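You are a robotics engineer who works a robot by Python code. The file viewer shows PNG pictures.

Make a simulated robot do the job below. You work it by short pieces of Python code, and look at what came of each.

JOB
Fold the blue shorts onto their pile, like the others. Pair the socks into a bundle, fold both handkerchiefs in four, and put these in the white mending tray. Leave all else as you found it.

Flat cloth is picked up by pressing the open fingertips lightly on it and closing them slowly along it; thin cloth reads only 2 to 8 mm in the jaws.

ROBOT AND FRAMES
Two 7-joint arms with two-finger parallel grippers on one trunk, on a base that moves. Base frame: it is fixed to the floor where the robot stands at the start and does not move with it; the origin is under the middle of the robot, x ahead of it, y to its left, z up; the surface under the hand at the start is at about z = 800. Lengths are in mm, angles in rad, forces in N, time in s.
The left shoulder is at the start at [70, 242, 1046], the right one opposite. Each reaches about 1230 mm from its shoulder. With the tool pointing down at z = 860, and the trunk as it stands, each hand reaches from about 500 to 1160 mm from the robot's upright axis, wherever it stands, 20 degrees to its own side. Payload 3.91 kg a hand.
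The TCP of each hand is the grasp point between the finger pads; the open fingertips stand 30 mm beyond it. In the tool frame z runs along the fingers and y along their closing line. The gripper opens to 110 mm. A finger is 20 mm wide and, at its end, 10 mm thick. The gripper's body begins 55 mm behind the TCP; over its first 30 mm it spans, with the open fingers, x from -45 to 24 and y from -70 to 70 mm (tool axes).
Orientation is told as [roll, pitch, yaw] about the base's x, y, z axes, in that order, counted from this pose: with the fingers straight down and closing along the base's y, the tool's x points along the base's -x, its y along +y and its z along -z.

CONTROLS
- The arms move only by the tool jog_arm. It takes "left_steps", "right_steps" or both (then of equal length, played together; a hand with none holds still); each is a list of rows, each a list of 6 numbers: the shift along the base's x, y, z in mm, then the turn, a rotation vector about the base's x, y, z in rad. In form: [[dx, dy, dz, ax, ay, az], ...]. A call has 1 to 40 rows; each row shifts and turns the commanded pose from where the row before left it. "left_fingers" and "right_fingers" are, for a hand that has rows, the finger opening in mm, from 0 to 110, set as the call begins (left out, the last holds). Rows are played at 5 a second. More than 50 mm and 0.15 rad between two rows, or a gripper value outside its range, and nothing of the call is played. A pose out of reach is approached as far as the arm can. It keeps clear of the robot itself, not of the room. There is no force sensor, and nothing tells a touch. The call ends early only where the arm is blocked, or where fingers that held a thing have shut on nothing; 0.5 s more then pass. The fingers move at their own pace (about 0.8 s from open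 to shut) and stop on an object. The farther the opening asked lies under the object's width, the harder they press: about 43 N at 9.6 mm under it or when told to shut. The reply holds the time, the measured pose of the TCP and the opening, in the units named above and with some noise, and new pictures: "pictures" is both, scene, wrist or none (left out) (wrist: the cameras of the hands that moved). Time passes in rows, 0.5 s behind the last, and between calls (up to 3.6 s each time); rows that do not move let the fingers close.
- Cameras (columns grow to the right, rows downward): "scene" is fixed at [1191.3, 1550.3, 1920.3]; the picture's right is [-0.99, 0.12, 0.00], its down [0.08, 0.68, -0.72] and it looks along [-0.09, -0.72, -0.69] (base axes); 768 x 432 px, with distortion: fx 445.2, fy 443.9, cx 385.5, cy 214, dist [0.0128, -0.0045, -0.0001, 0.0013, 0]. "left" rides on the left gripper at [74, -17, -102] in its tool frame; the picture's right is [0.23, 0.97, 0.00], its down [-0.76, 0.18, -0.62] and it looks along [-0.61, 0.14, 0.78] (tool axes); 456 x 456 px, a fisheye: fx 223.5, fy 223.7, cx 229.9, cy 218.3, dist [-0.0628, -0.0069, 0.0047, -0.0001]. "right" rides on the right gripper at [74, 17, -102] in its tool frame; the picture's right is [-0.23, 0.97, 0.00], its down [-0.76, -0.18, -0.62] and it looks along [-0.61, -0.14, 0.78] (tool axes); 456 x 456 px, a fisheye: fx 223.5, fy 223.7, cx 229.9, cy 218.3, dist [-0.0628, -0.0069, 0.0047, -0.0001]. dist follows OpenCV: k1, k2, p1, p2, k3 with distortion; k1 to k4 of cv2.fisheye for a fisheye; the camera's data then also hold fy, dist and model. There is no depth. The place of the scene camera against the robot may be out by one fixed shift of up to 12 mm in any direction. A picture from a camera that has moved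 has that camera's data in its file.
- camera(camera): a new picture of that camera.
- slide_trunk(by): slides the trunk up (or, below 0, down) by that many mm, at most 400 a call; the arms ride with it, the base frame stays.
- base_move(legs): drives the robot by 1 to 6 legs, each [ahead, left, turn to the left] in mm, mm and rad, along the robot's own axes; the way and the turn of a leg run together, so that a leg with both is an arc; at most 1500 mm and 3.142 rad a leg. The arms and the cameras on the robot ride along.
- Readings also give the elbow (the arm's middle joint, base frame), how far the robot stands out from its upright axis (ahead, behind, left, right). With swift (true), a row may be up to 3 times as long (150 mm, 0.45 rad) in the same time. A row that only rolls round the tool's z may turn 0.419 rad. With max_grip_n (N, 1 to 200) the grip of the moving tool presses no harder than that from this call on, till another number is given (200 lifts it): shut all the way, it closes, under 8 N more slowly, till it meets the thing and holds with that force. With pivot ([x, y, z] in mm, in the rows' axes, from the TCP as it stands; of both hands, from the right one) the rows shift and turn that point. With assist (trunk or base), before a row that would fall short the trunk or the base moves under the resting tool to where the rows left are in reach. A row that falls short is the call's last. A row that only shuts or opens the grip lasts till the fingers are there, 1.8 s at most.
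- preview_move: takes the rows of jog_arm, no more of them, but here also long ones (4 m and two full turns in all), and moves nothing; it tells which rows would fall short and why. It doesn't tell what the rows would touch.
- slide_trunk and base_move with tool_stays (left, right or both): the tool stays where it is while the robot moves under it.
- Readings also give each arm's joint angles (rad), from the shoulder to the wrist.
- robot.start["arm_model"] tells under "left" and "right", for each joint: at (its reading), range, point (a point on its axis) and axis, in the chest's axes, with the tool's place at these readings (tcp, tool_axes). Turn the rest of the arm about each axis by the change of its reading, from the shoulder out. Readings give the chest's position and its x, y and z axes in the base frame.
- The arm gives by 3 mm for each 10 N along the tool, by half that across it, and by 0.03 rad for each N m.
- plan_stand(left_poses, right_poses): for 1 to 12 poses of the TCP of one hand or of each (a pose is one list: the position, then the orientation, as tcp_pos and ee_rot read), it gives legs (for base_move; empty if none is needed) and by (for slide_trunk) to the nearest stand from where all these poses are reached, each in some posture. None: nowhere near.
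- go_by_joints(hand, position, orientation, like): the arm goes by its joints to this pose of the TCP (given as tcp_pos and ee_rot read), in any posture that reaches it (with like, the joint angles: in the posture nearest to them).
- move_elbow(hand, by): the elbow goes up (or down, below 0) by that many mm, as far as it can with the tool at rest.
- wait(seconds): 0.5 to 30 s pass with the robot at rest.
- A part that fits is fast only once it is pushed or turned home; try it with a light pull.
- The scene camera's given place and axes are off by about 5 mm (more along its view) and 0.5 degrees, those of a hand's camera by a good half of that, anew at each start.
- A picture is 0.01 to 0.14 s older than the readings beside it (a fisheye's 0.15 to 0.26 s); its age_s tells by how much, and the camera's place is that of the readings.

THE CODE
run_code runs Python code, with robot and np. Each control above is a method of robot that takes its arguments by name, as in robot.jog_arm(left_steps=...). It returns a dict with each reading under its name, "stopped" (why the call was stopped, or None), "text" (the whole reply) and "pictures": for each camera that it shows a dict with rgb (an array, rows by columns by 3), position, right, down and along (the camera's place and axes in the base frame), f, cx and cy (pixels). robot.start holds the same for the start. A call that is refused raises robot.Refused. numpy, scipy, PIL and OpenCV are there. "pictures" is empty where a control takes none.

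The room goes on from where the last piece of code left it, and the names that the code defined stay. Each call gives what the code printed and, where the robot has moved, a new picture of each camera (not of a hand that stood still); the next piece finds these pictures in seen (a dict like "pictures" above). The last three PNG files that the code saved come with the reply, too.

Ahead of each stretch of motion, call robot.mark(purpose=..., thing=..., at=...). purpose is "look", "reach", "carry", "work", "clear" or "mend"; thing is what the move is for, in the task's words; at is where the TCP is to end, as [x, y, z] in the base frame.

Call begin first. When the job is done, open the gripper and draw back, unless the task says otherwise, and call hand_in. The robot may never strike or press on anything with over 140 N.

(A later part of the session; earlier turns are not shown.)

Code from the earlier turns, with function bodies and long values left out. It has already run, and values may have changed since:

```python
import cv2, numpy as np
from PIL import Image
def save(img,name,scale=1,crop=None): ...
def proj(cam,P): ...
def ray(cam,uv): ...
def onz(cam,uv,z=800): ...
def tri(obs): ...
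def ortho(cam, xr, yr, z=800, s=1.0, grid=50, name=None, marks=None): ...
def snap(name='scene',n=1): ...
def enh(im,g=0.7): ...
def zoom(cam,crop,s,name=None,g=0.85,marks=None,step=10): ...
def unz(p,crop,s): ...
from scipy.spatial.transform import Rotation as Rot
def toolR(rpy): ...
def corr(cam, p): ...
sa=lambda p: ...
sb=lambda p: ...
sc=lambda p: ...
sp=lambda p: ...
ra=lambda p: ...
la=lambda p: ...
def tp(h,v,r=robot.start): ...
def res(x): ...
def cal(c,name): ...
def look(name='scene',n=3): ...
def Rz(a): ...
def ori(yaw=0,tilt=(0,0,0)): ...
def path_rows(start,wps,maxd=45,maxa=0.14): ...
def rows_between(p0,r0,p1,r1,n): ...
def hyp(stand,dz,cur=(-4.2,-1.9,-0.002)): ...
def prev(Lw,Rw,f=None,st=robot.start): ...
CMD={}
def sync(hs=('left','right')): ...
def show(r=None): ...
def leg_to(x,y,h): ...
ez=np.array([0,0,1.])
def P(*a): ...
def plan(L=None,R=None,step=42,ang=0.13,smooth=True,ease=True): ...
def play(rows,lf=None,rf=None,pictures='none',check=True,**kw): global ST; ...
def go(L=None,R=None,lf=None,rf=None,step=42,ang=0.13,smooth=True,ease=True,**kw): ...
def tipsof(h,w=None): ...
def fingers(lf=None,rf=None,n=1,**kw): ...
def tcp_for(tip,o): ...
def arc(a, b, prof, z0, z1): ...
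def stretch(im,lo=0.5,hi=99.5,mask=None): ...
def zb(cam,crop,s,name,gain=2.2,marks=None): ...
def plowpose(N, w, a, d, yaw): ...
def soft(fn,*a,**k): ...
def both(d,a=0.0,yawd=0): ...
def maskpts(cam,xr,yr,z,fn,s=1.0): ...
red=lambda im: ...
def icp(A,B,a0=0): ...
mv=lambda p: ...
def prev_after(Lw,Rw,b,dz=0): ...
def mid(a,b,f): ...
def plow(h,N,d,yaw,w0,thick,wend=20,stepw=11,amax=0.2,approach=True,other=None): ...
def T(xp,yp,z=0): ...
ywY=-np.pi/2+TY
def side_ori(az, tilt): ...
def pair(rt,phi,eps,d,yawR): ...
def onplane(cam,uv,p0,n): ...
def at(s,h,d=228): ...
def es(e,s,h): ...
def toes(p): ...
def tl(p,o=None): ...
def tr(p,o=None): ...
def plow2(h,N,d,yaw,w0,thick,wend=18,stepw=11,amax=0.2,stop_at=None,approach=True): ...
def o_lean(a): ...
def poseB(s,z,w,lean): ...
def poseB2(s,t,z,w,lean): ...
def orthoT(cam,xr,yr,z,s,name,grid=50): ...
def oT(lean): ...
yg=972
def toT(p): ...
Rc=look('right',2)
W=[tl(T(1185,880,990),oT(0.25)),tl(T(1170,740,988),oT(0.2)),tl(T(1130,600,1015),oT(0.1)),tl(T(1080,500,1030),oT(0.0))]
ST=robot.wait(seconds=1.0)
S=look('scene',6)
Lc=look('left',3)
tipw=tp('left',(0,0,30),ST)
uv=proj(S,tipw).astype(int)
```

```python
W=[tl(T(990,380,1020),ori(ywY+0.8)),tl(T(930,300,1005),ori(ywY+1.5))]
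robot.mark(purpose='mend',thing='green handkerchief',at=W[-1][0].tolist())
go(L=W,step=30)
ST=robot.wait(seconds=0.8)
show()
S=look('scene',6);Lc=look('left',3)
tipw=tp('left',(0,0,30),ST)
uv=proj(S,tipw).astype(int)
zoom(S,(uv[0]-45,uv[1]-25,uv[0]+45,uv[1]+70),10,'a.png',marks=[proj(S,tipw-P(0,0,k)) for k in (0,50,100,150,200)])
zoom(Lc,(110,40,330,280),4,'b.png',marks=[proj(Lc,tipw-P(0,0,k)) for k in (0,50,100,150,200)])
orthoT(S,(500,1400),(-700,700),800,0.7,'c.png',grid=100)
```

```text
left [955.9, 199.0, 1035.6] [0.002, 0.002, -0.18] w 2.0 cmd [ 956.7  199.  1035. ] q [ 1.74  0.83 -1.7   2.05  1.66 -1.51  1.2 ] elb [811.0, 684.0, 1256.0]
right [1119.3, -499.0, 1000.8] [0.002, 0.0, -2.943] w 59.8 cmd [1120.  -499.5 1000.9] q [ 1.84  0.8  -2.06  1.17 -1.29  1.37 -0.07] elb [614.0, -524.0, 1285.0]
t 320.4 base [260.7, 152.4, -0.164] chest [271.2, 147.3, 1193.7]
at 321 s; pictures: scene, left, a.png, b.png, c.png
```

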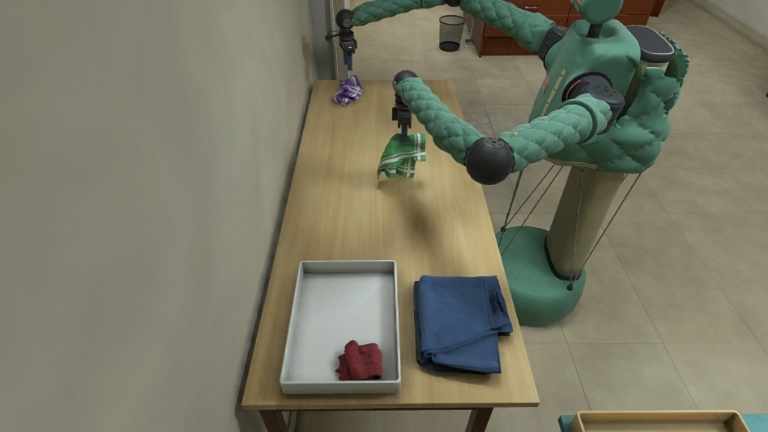

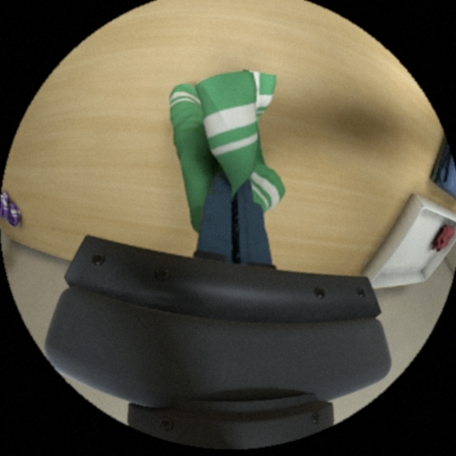

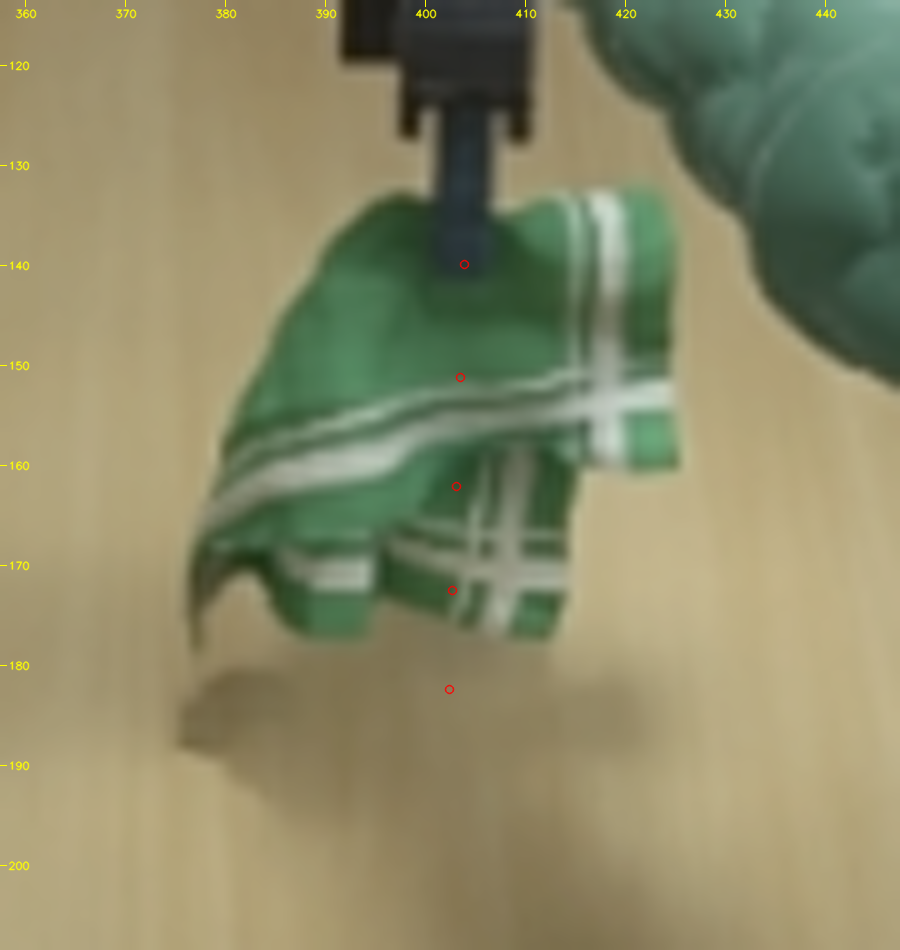

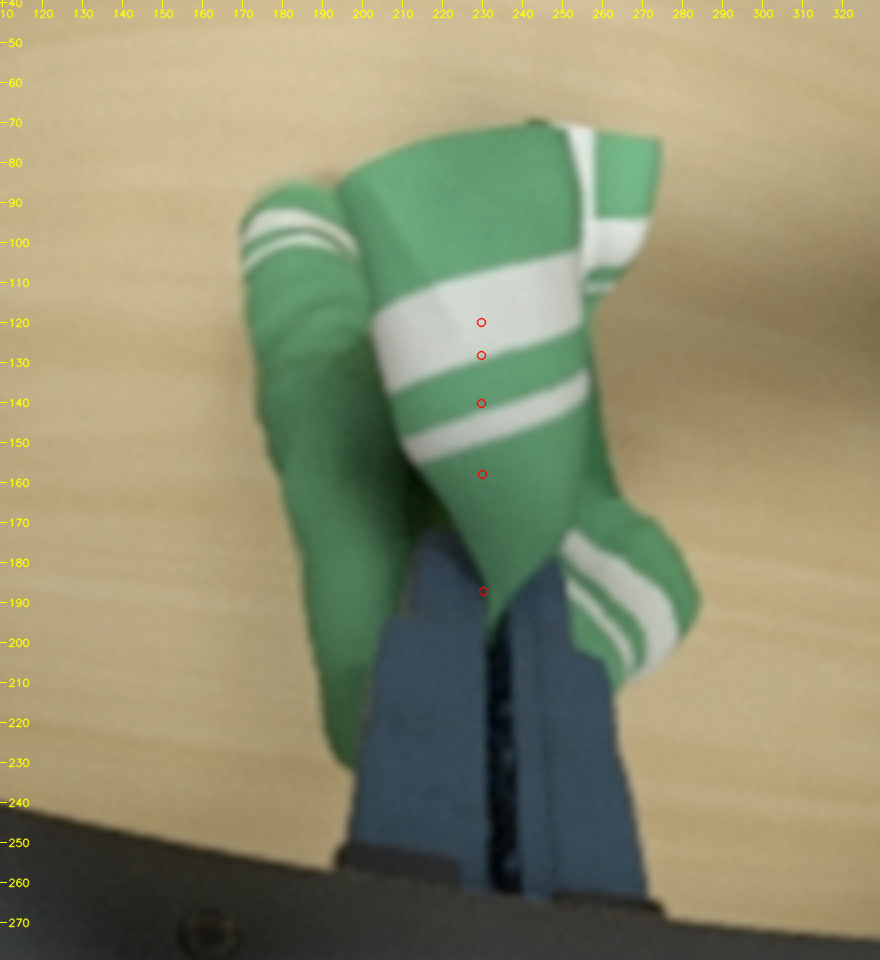

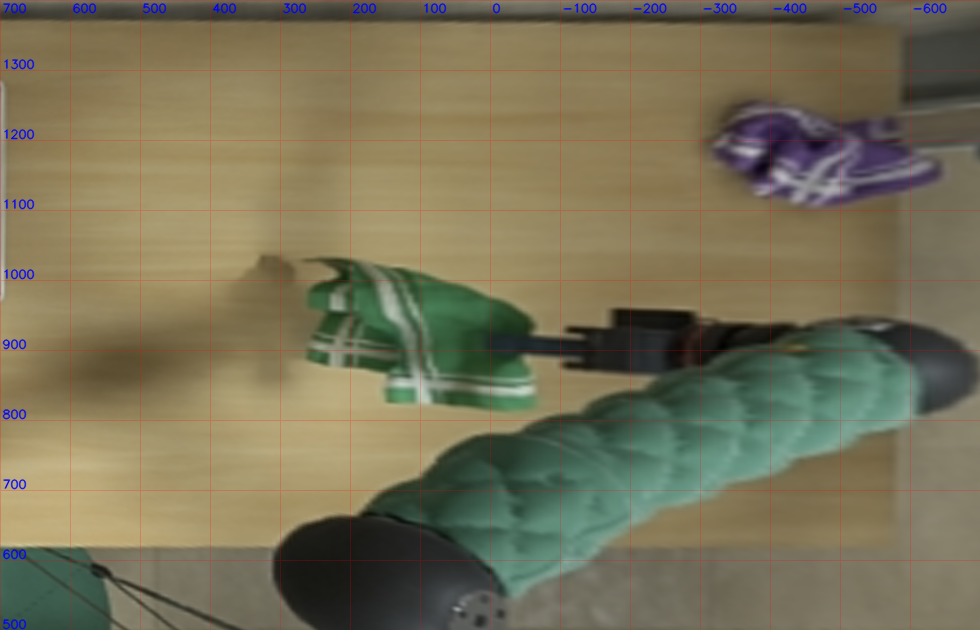

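```python
pts={}
for nm,a,b in [('corner',(425.3,160.2),(274.5,74)),('cross',(418.3,153.8),(255.5,100)),('open edge',(424.7,153),(254,71)),('end edge',(418,160),(270,98)),('crest',(424,134),(215,74))]:
    p,r=tri([(S,a),(Lc,b)]);pts[nm]=p;print(nm,np.round(p),r)
print(tipw)
print(robot.start['arm_model']['right']['range'])
```

```text
corner [878. 234. 933.] [array([0.2, 0. ]), array([-0.2,  0.6])]
cross [903. 217. 952.] [array([0., 0.]), array([-0. ,  0.1])]
open edge [878. 214. 951.] [array([0.2, 0. ]), array([-0.2,  0.6])]
end edge [904. 231. 934.] [array([0.6, 0.1]), array([-0.8,  2. ])]
crest [ 881.  188. 1018.] [array([-0.1, -0. ]), array([ 0.2, -0.7])]
[ 955.852  199.07  1005.6  ]
[[-1.15192, 2.96706], [-0.40143, 2.56563], [-2.56563, 2.56563], [0.03491, 2.51327], [-2.86234, 2.86234], [-2.00713, 2.00713], [-3.00197, 3.00197]]
at 321 s; pictures: none, as the robot has not moved
```

```python
def dirv(az): return P(np.cos(az),np.sin(az),0)
def top_ori(az,tilt,roll=0.):
    # tool comes from azimuth az, camera above; roll about the finger direction
    o=ori(az,tilt*np.cross(ez,dirv(az)));f=o.apply([0,0,-1.])
    return Rot.from_rotvec(roll*f)*o
azg=np.radians(180)
oG=top_ori(azg,1.5,0.6)
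print(oG.apply([0,0,-1.]),oG.apply([0,1,0.]),oG.apply([-1,0,0.]))
W=[tr(P(960,-250,985),top_ori(azg+0.2,0.5,0.1)),tr(P(835,60,960),top_ori(azg+0.15,1.2,0.4)),tr(P(828,222,948),oG)]
rows=plan(R=W)
print(len(rows['right']),robot.preview_move(right_steps=rows['right'].tolist())['text'][:600])
```

```text
[ 0.997 -0.    -0.071] [-0.04  -0.825 -0.563] [ 0.058 -0.565  0.823]
21 right hand would fall short: row 15, 16, 17, 18, 19, 20, 21 (row 15: joint 4, 5 at its end (1 is at the shoulder); short by 36.0 mm and 0.087 rad; another posture of the arm reaches the last pose; with assist the robot looks for a place from which the rows are in reach)
at 322 s; pictures: scene
```

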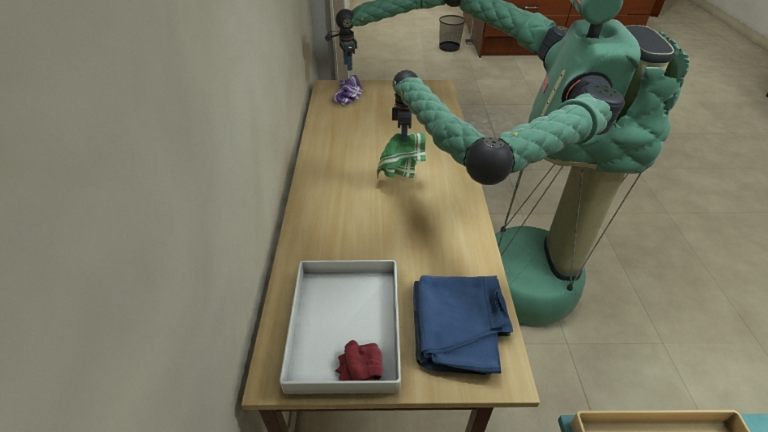

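```python
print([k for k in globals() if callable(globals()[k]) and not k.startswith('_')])
am=robot.start['arm_model']['right'];print({k:(np.round(v,2).tolist()) for k,v in am.items()})
print([k for k in ST.keys()])
```

```text
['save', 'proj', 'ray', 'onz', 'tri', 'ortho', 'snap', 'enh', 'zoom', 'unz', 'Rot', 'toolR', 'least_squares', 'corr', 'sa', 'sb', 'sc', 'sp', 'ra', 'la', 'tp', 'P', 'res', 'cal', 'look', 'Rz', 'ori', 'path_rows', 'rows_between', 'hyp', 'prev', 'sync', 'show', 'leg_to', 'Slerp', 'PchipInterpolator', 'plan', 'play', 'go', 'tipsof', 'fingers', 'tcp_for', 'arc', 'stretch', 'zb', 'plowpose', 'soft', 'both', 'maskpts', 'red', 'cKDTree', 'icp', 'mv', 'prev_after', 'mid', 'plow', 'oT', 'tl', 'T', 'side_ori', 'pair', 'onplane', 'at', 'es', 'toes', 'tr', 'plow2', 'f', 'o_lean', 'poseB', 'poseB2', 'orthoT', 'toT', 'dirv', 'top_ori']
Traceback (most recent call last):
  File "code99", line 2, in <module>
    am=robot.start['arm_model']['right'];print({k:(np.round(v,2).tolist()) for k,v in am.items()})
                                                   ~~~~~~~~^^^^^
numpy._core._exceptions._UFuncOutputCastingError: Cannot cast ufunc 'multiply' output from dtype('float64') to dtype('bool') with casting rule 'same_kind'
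at 322 s; pictures: none, as the robot has not moved
```

```python
tip0=tipw.copy();yw0=ywY+1.5
def handover(dyaw,tipL,tilt,roll,back=50):
    Rm=Rot.from_euler('z',dyaw)
    pre=tipL+Rm.apply(P(878-back,222,948+back*np.cos(tilt)*0.8)-tip0)
    az=np.pi+dyaw
    R=[tr((P(1120,-500,971)+pre)/2+P(-50,-20,15),top_ori((az+np.radians(191.5))/2,tilt*0.6,roll*0.4)),tr(pre,top_ori(az,tilt,roll))]
    L=[tl((tip0+tipL)/2,ori(yw0+dyaw/2)),tl(tipL,ori(yw0+dyaw))]
    return L,R
for dy,tipL,tilt,roll in [(1.2,P(1000,170,1030),1.3,0.5),(1.0,P(1000,170,1030),1.3,0.5),(1.4,P(1000,200,1030),1.35,0.5)]:
    L,R=handover(dy,tipL,tilt,roll)
    rows=plan(L=L,R=R)
    print(dy,len(rows['right']),robot.preview_move(left_steps=rows['left'].tolist(),right_steps=rows['right'].tolist())['text'][:600])
```

```text
1.2 15 every row is in reach
1.0 16 every row is in reach
1.4 16 every row is in reach
at 322 s; pictures: scene
```

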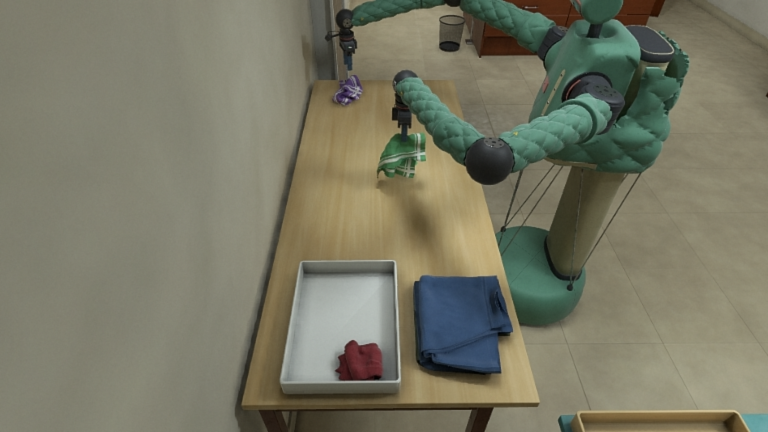

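```python
L,R=handover(1.1,P(1000,170,1030),1.3,0.5)
robot.mark(purpose='mend',thing='green handkerchief',at=R[-1][0].tolist())
go(L=L,R=R,rf=44,step=38)
show()
S=look('scene',4);Lc=look('left',3);Rc=look('right',3)
zoom(Lc,(130,30,330,250),4,'b.png')
tR=tp('right',(0,0,30),ST);fR=CMD['right'][1].apply([0,0,-1.])
zoom(Rc,(110,20,350,260),4,'a.png',marks=[proj(Rc,tR+fR*k) for k in (0,25,50,75)])
```

```text
left [999.2, 170.5, 1060.2] [0.005, -0.002, 0.921] w 2.0 cmd [1000.  170. 1060.] q [ 1.78  0.74 -1.71  1.92  1.71 -1.52  2.25] elb [831.0, 647.0, 1279.0]
right [908.8, 41.4, 990.9] [-1.039, 1.007, 3.126] w 43.9 cmd [908.5  40.7 991.1] q [ 1.35  0.9  -1.64  2.18 -2.1   0.16  0.78] elb [575.0, -553.0, 1115.0]
t 326.5 base [260.7, 152.4, -0.164] chest [270.2, 148.4, 1195.4]
at 327 s; pictures: scene, right, left, b.png, a.png
```

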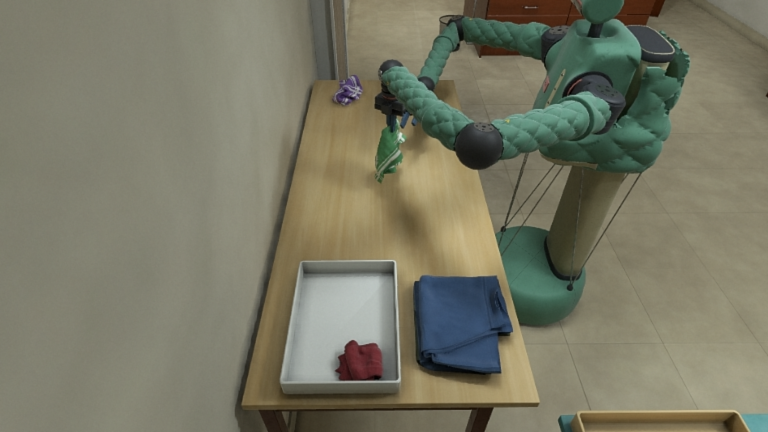

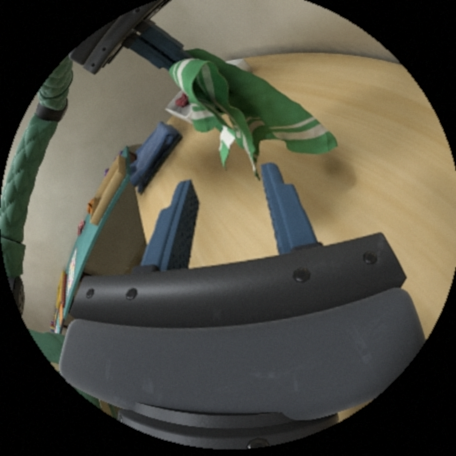

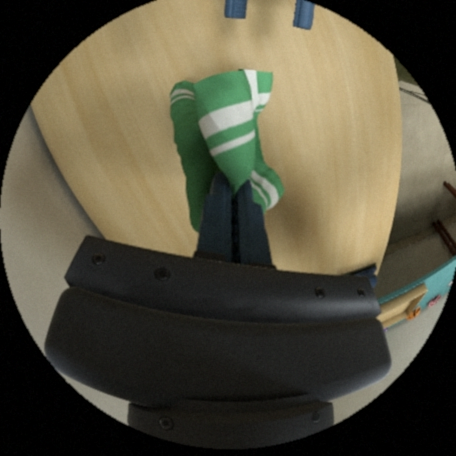

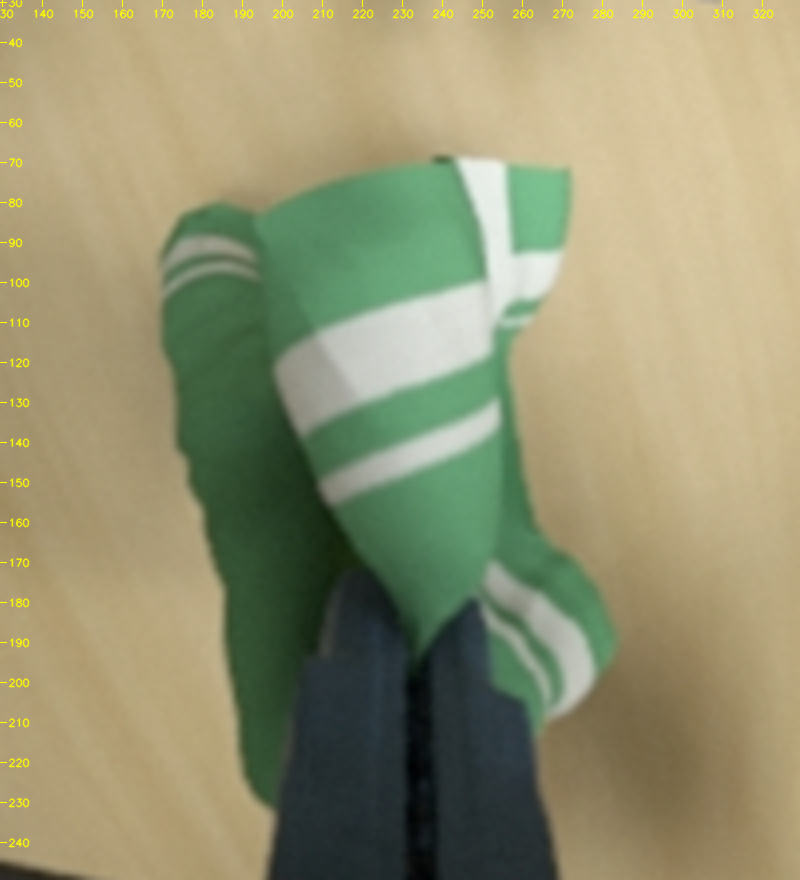

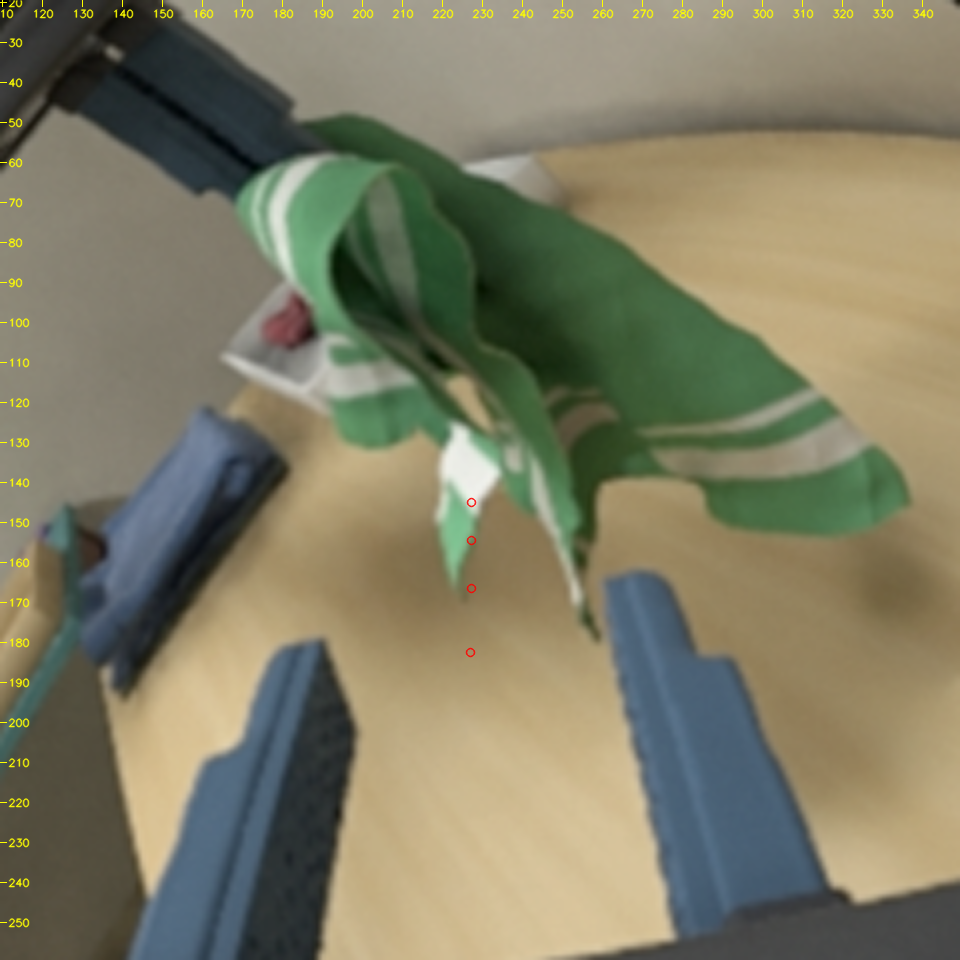

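```python
oR=Rot.from_euler('xyz',ST['right_ee_rot'])
def inR(p): 
    v=oR.inv().apply(p-tR);return np.round([-v[0],v[1],-v[2]],1)   # toward camera, picture right?, ahead
for nm,a,b in [('corner',(223.5,167),(272,71.5)),('open edge stripe lo',(230,144),(255.5,69.5)),('open edge stripe hi',(234,136),(244,69)),('end edge stripe',(219,147),(269.5,97)),('crest',(203,62),(215,75))]:
    p,r=tri([(Rc,a),(Lc,b)]);pts[nm]=p;print(nm,np.round(p),inR(p),r)
for uv in [(228,90),(230,106),(240,112),(252,150),(259,179)]:
    d=ray(Rc,uv)[0]
    print(uv,[inR(Rc['position']+d*k).tolist() for k in (180,210,240,280)])
```

```text
corner [934. 114. 962.] [-11.4  -6.1  51.4] [array([ 0.4, -0.3]), array([ 0.5, -0. ])]
open edge stripe lo [950. 107. 976.] [ 8.7  3.  48.4] [array([-1.3,  1. ]), array([-1.7,  0.1])]
open edge stripe hi [958. 103. 979.] [15.6  8.7 47.9] [array([-0.4,  0.3]), array([-0.5,  0. ])]
end edge stripe [948. 135. 967.] [-0.3 -9.5 73.9] [array([-0.8,  0.6]), array([-1.1,  0.1])]
crest [ 980.   98. 1042.] [80.8 -1.5 36. ] [array([-4. ,  3.8]), array([-8.2,  0.3])]
(228, 90) [[55.2, 13.3, 50.9], [52.8, 12.6, 80.8], [50.4, 11.8, 110.7], [47.3, 10.8, 150.5]]
(230, 106) [[41.6, 11.8, 49.2], [37.0, 10.7, 78.9], [32.3, 9.7, 108.5], [26.1, 8.3, 148.0]]
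(240, 112) [[35.1, 18.3, 48.2], [29.3, 18.4, 77.6], [23.6, 18.4, 107.1], [15.9, 18.5, 146.4]]
(252, 150) [[3.8, 20.9, 39.1], [-7.2, 21.4, 67.0], [-18.2, 21.9, 94.9], [-32.8, 22.6, 132.1]]
(259, 179) [[-18.0, 21.7, 28.7], [-32.6, 22.3, 54.9], [-47.2, 23.0, 81.2], [-66.7, 23.8, 116.1]]
at 327 s; pictures: none, as the robot has not moved
```

```python
oRc=CMD['right'][1]
def fromR(v,base=None): return (tR if base is None else base)+oRc.apply([-v[0],v[1],-v[2]])
W=[tr(fromR((2,-8,35)),oRc),tr(fromR((2,-8,79)),oRc)]
robot.mark(purpose='reach',thing='green handkerchief',at=W[-1][0].tolist())
go(R=W,rf=35,step=20)
show()
Lc=look('left',2);Rc=look('right',2)
zoom(Lc,(130,20,330,240),4,'b.png')
zoom(Rc,(110,20,350,260),4,'a.png')
```

```text
left [999.7, 171.1, 1060.5] [0.005, -0.002, 0.921] w 2.0 cmd [1000.  170. 1060.] q [ 1.78  0.74 -1.71  1.92  1.71 -1.52  2.25] elb [831.0, 647.0, 1279.0]
right [938.7, 113.6, 974.5] [-1.038, 1.005, 3.126] w 35.0 cmd [938.8 113.2 975. ] q [ 1.19  0.74 -1.47  2.1  -2.22  0.29  0.83] elb [625.0, -497.0, 1043.0]
t 329.0 base [260.7, 152.4, -0.164] chest [270.7, 149.0, 1195.4]
at 329 s; pictures: scene, right, b.png, a.png
```

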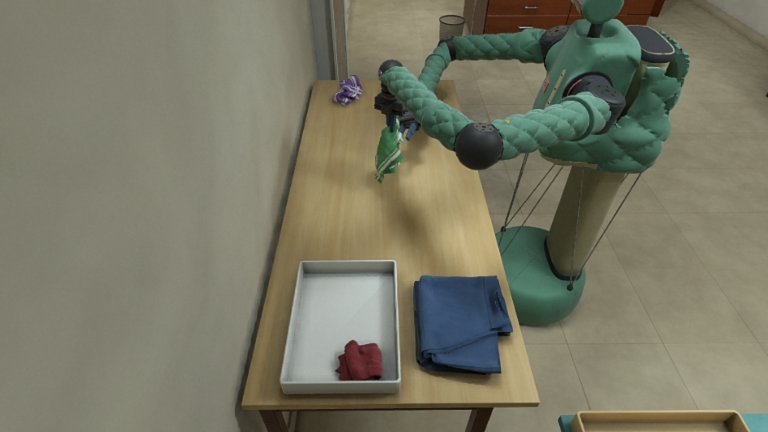

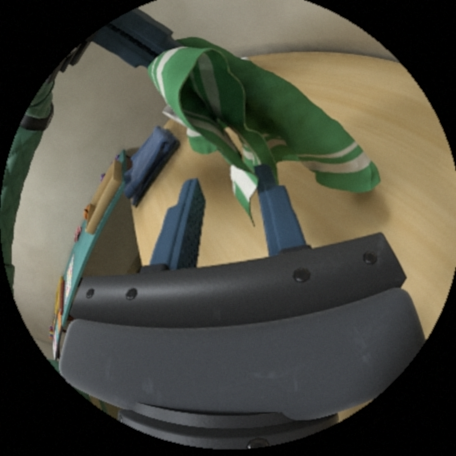

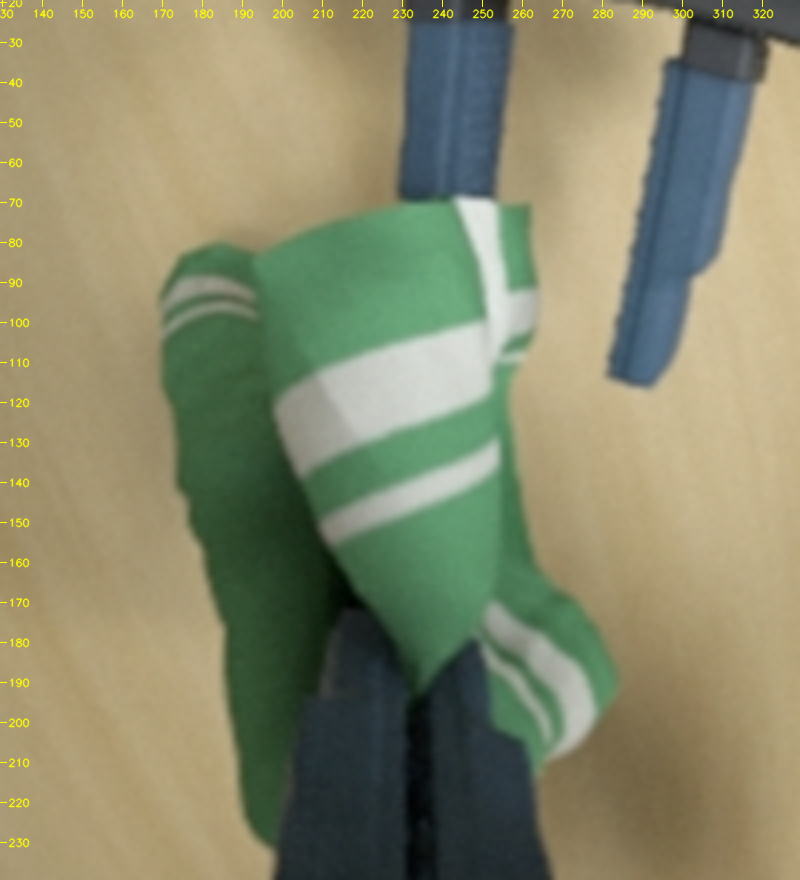

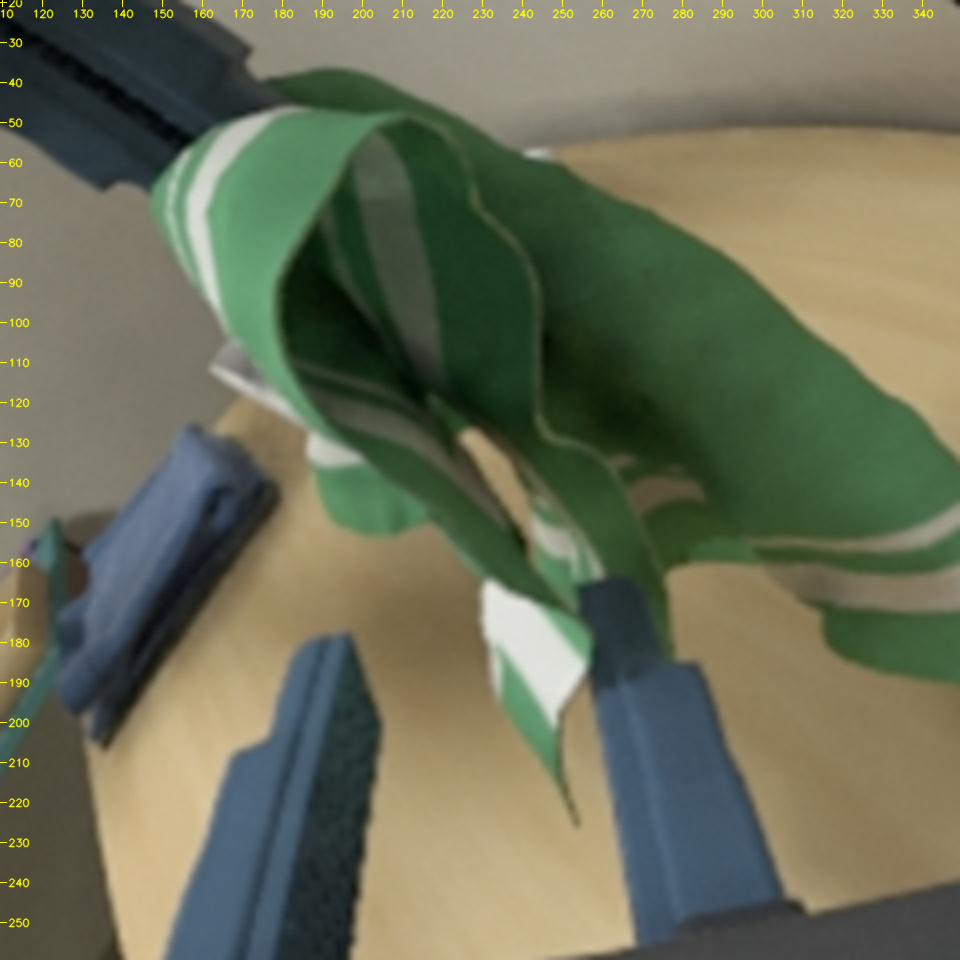

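```python
soft(fingers,rf=0,n=2)
print('right',ST['right_gripper_width'])
tRg=tp('right',(0,0,30),ST);tLg=tp('left',(0,0,30),ST)
oV=ori(-np.pi/2,(-1.2,0,0))
yR=np.radians(-72)
Lw=[tl(tLg+P(5,15,45),ori(0.85)),tl(P(1010,300,1090),ori(0.0,(-0.2,0,0))),tl(P(995,320,1070),ori(-0.9,(-0.7,0,0))),(P(975,280,1060),oV)]
Rw=[tr(tRg+P(0,-10,15),oRc),tr(P(945,70,1060),top_ori(np.radians(255),0.9,0.3)),tr(P(960,35,1170),top_ori(np.radians(272),0.4,0.1)),(P(970,20,1275),ori(yR))]
rows=plan(L=Lw,R=Rw)
print(len(rows['right']),robot.preview_move(left_steps=rows['left'].tolist(),right_steps=rows['right'].tolist())['text'][:600])
```

```text
right 1.7
24 every row is in reach
at 330 s; pictures: scene, right
```

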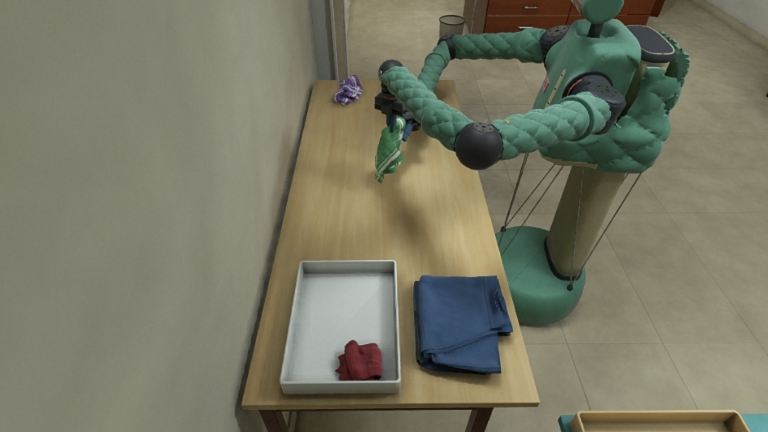

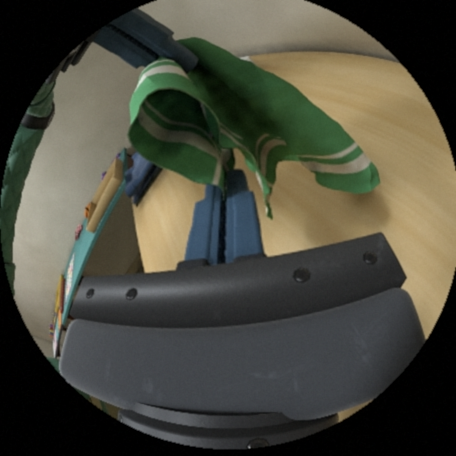

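```python
robot.mark(purpose='mend',thing='green handkerchief',at=[970,20,1275])
soft(fingers,lf=56,n=1)
go(L=Lw,R=Rw,step=42)
ST=robot.wait(seconds=1.5)
show()
def hangviews():
    global S,Lc,Rc
    S=look('scene',6);Lc=look('left',3);Rc=look('right',3)
    tR=tp('right',(0,0,30),ST);uv=proj(S,tR).astype(int)
    zoom(S,(uv[0]-50,max(0,uv[1]-20),uv[0]+50,uv[1]+100),8,'a.png')
    zoom(Lc,(0,0,456,456),2,'b.png',step=20)
    zoom(Rc,(110,30,350,260),4,'c.png')
hangviews()
```

```text
left [974.1, 281.5, 1060.4] [-0.005, -1.199, -1.564] w 56.1 cmd [ 975.  280. 1060.] q [ 1.22  1.25 -1.28  2.05  2.42 -0.72 -1.09] elb [642.0, 842.0, 1134.0]
right [969.9, 21.3, 1274.5] [0.0, 0.002, -1.258] w 1.7 cmd [ 970.   20. 1275.] q [ 2.04  0.51 -1.66  1.73 -1.15  1.65 -0.82] elb [685.0, -398.0, 1416.0]
t 338.5 base [260.7, 152.4, -0.164] chest [270.1, 152.0, 1194.7]
at 338 s; pictures: scene, right, left, a.png, b.png, c.png
```

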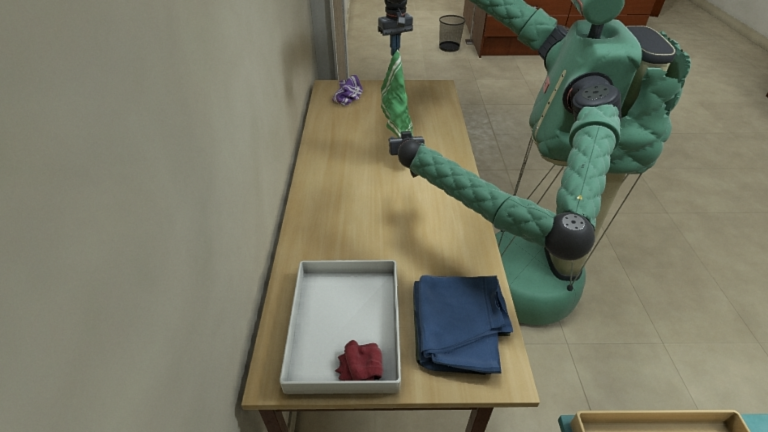

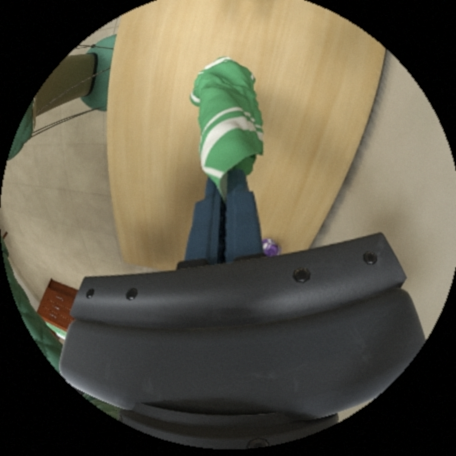

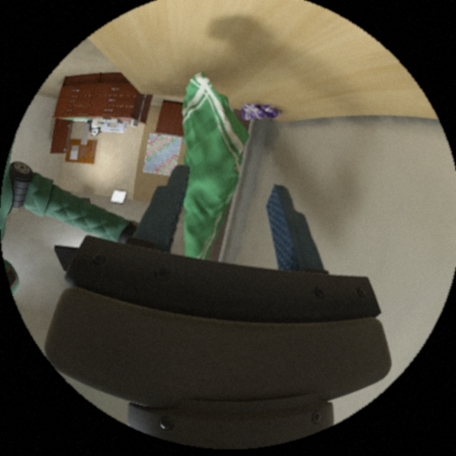

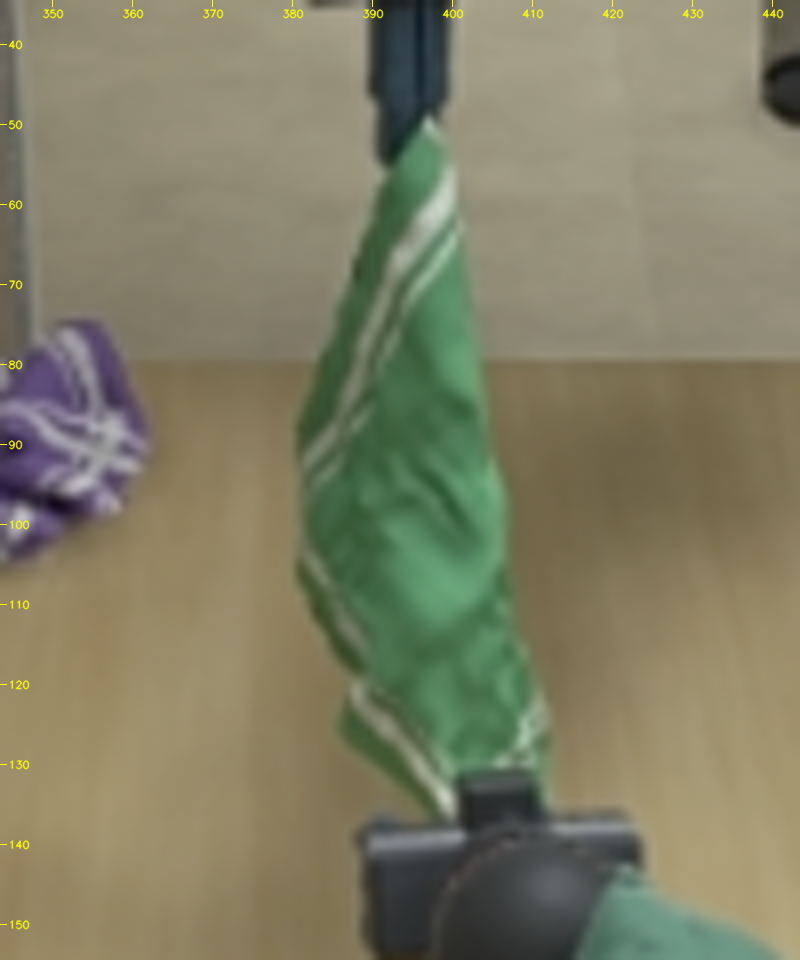

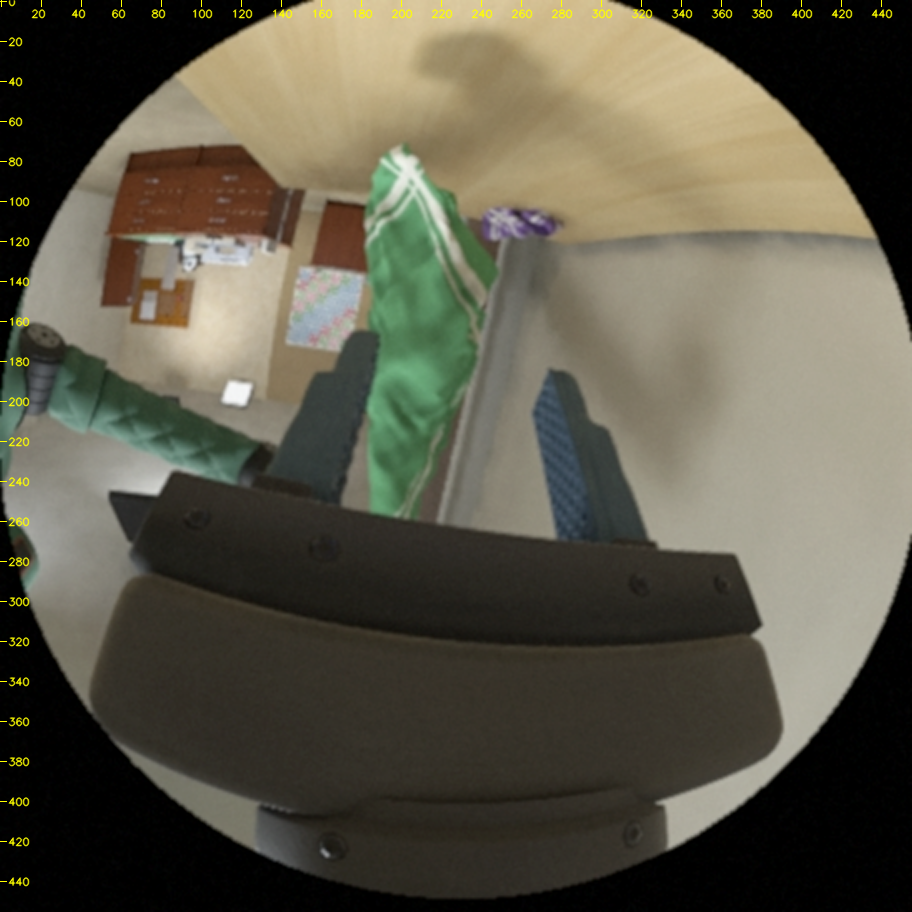

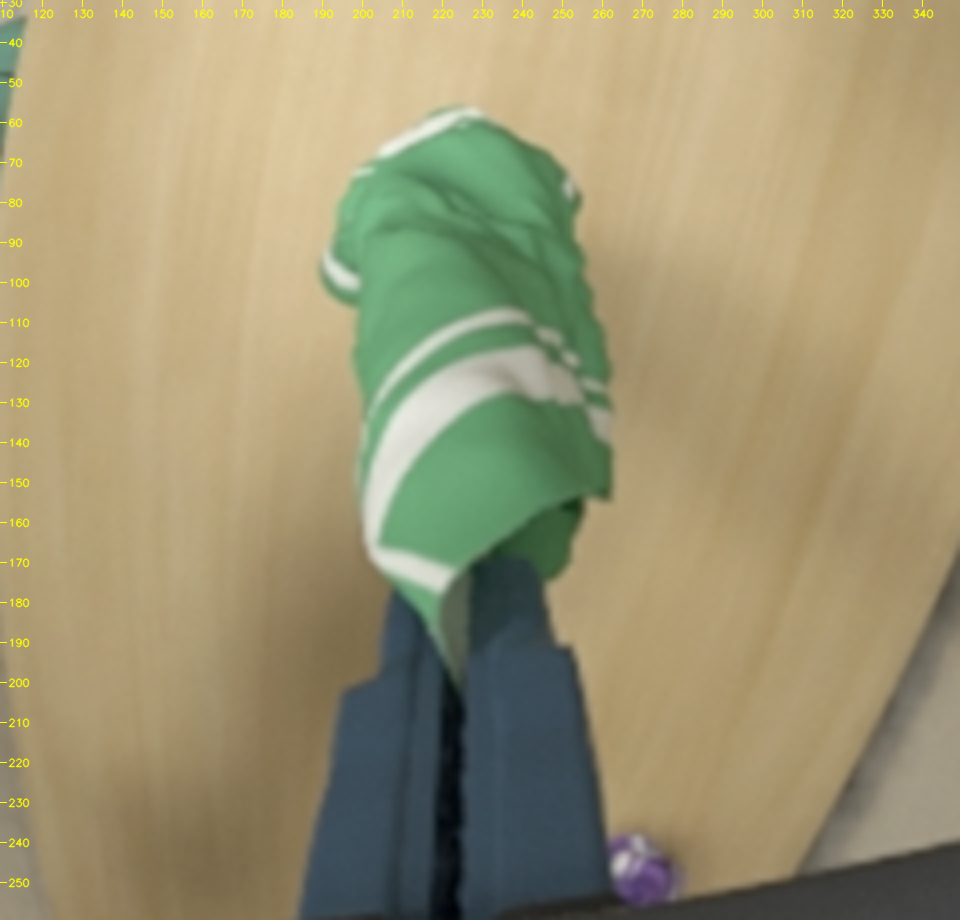

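```python
robot.mark(purpose='mend',thing='green handkerchief',at=[970,20,1275])
p=P(970,20,1275)
go(R=[(p,ori(yR-1.35)),(p,ori(yR-2.7))],ang=0.145)
ST=robot.wait(seconds=1.5)
show()
hangviews()
```

```text
left [974.4, 281.5, 1059.9] [-0.005, -1.199, -1.564] w 56.1 cmd [ 975.  280. 1060.] q [ 1.22  1.24 -1.28  2.05  2.42 -0.71 -1.09] elb [643.0, 841.0, 1134.0]
right [970.3, 21.3, 1274.2] [0.007, -0.002, 2.325] w 1.7 cmd [ 970.   20. 1275.] q [ 2.35  0.42 -2.06  1.73 -0.9   1.39  1.72] elb [628.0, -350.0, 1538.0]
t 344.4 base [260.7, 152.4, -0.164] chest [269.7, 152.3, 1195.1]
at 345 s; pictures: scene, right, a.png, b.png, c.png
```

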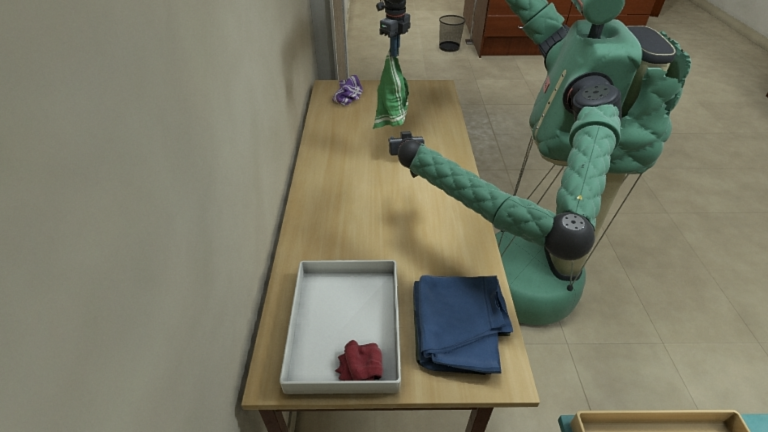

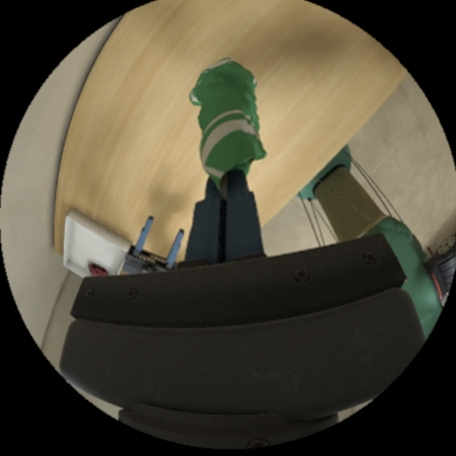

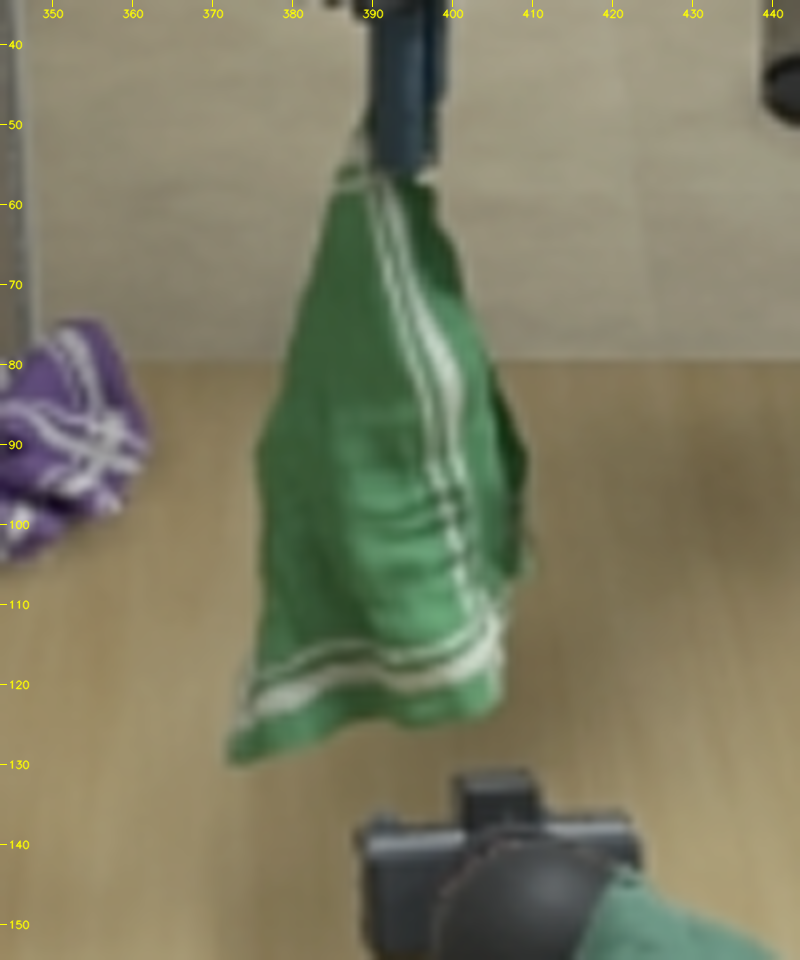

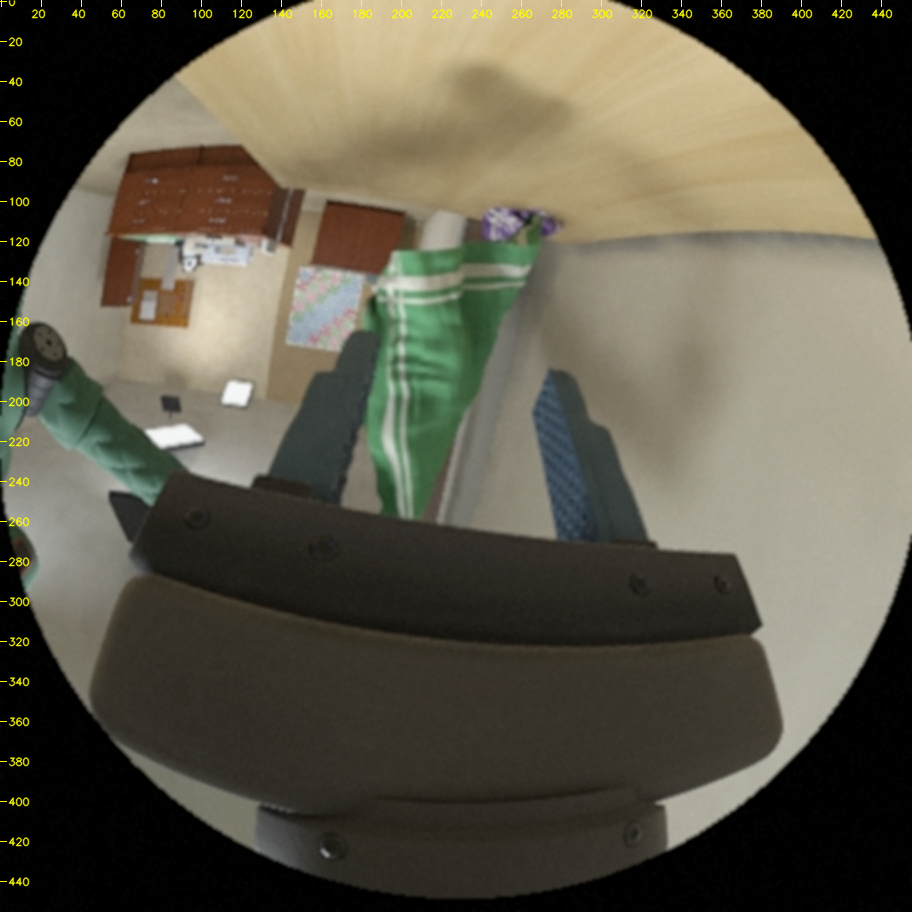

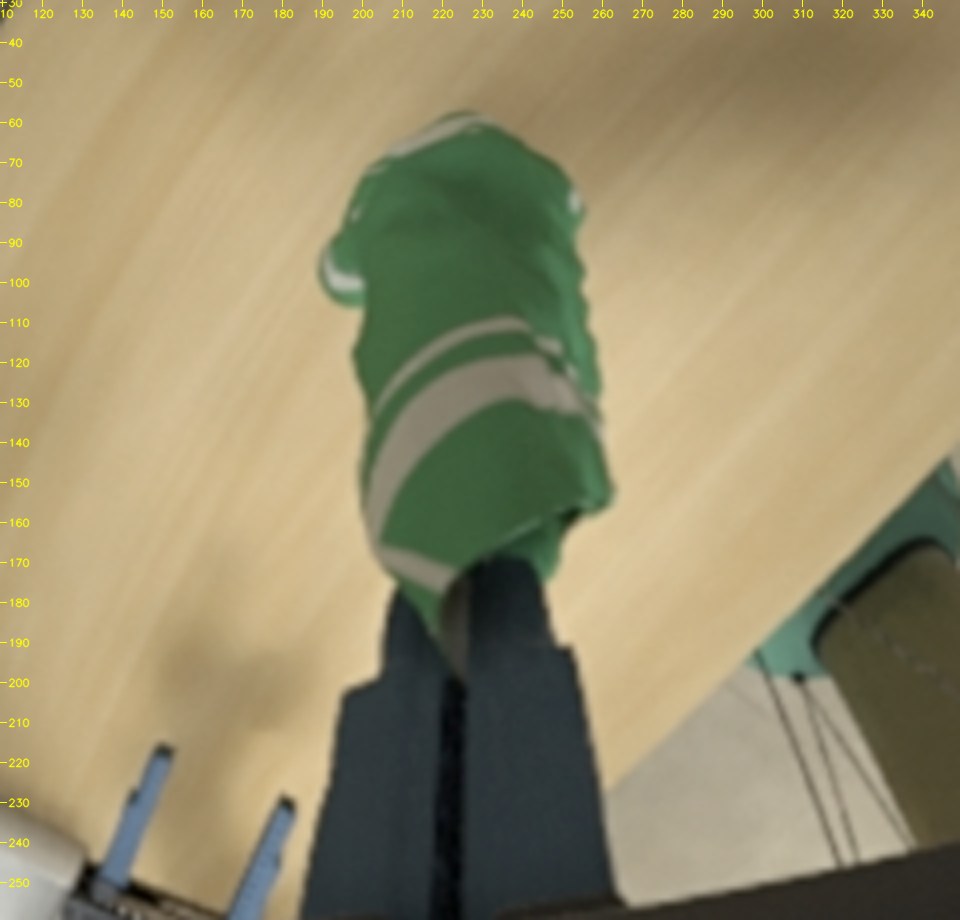

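```python
zoom(S,(375,85,425,135),18,'a.png',step=5)
zoom(Lc,(170,105,250,185),11,'b.png',step=5)
```

```text
at 345 s; pictures: a.png, b.png
```

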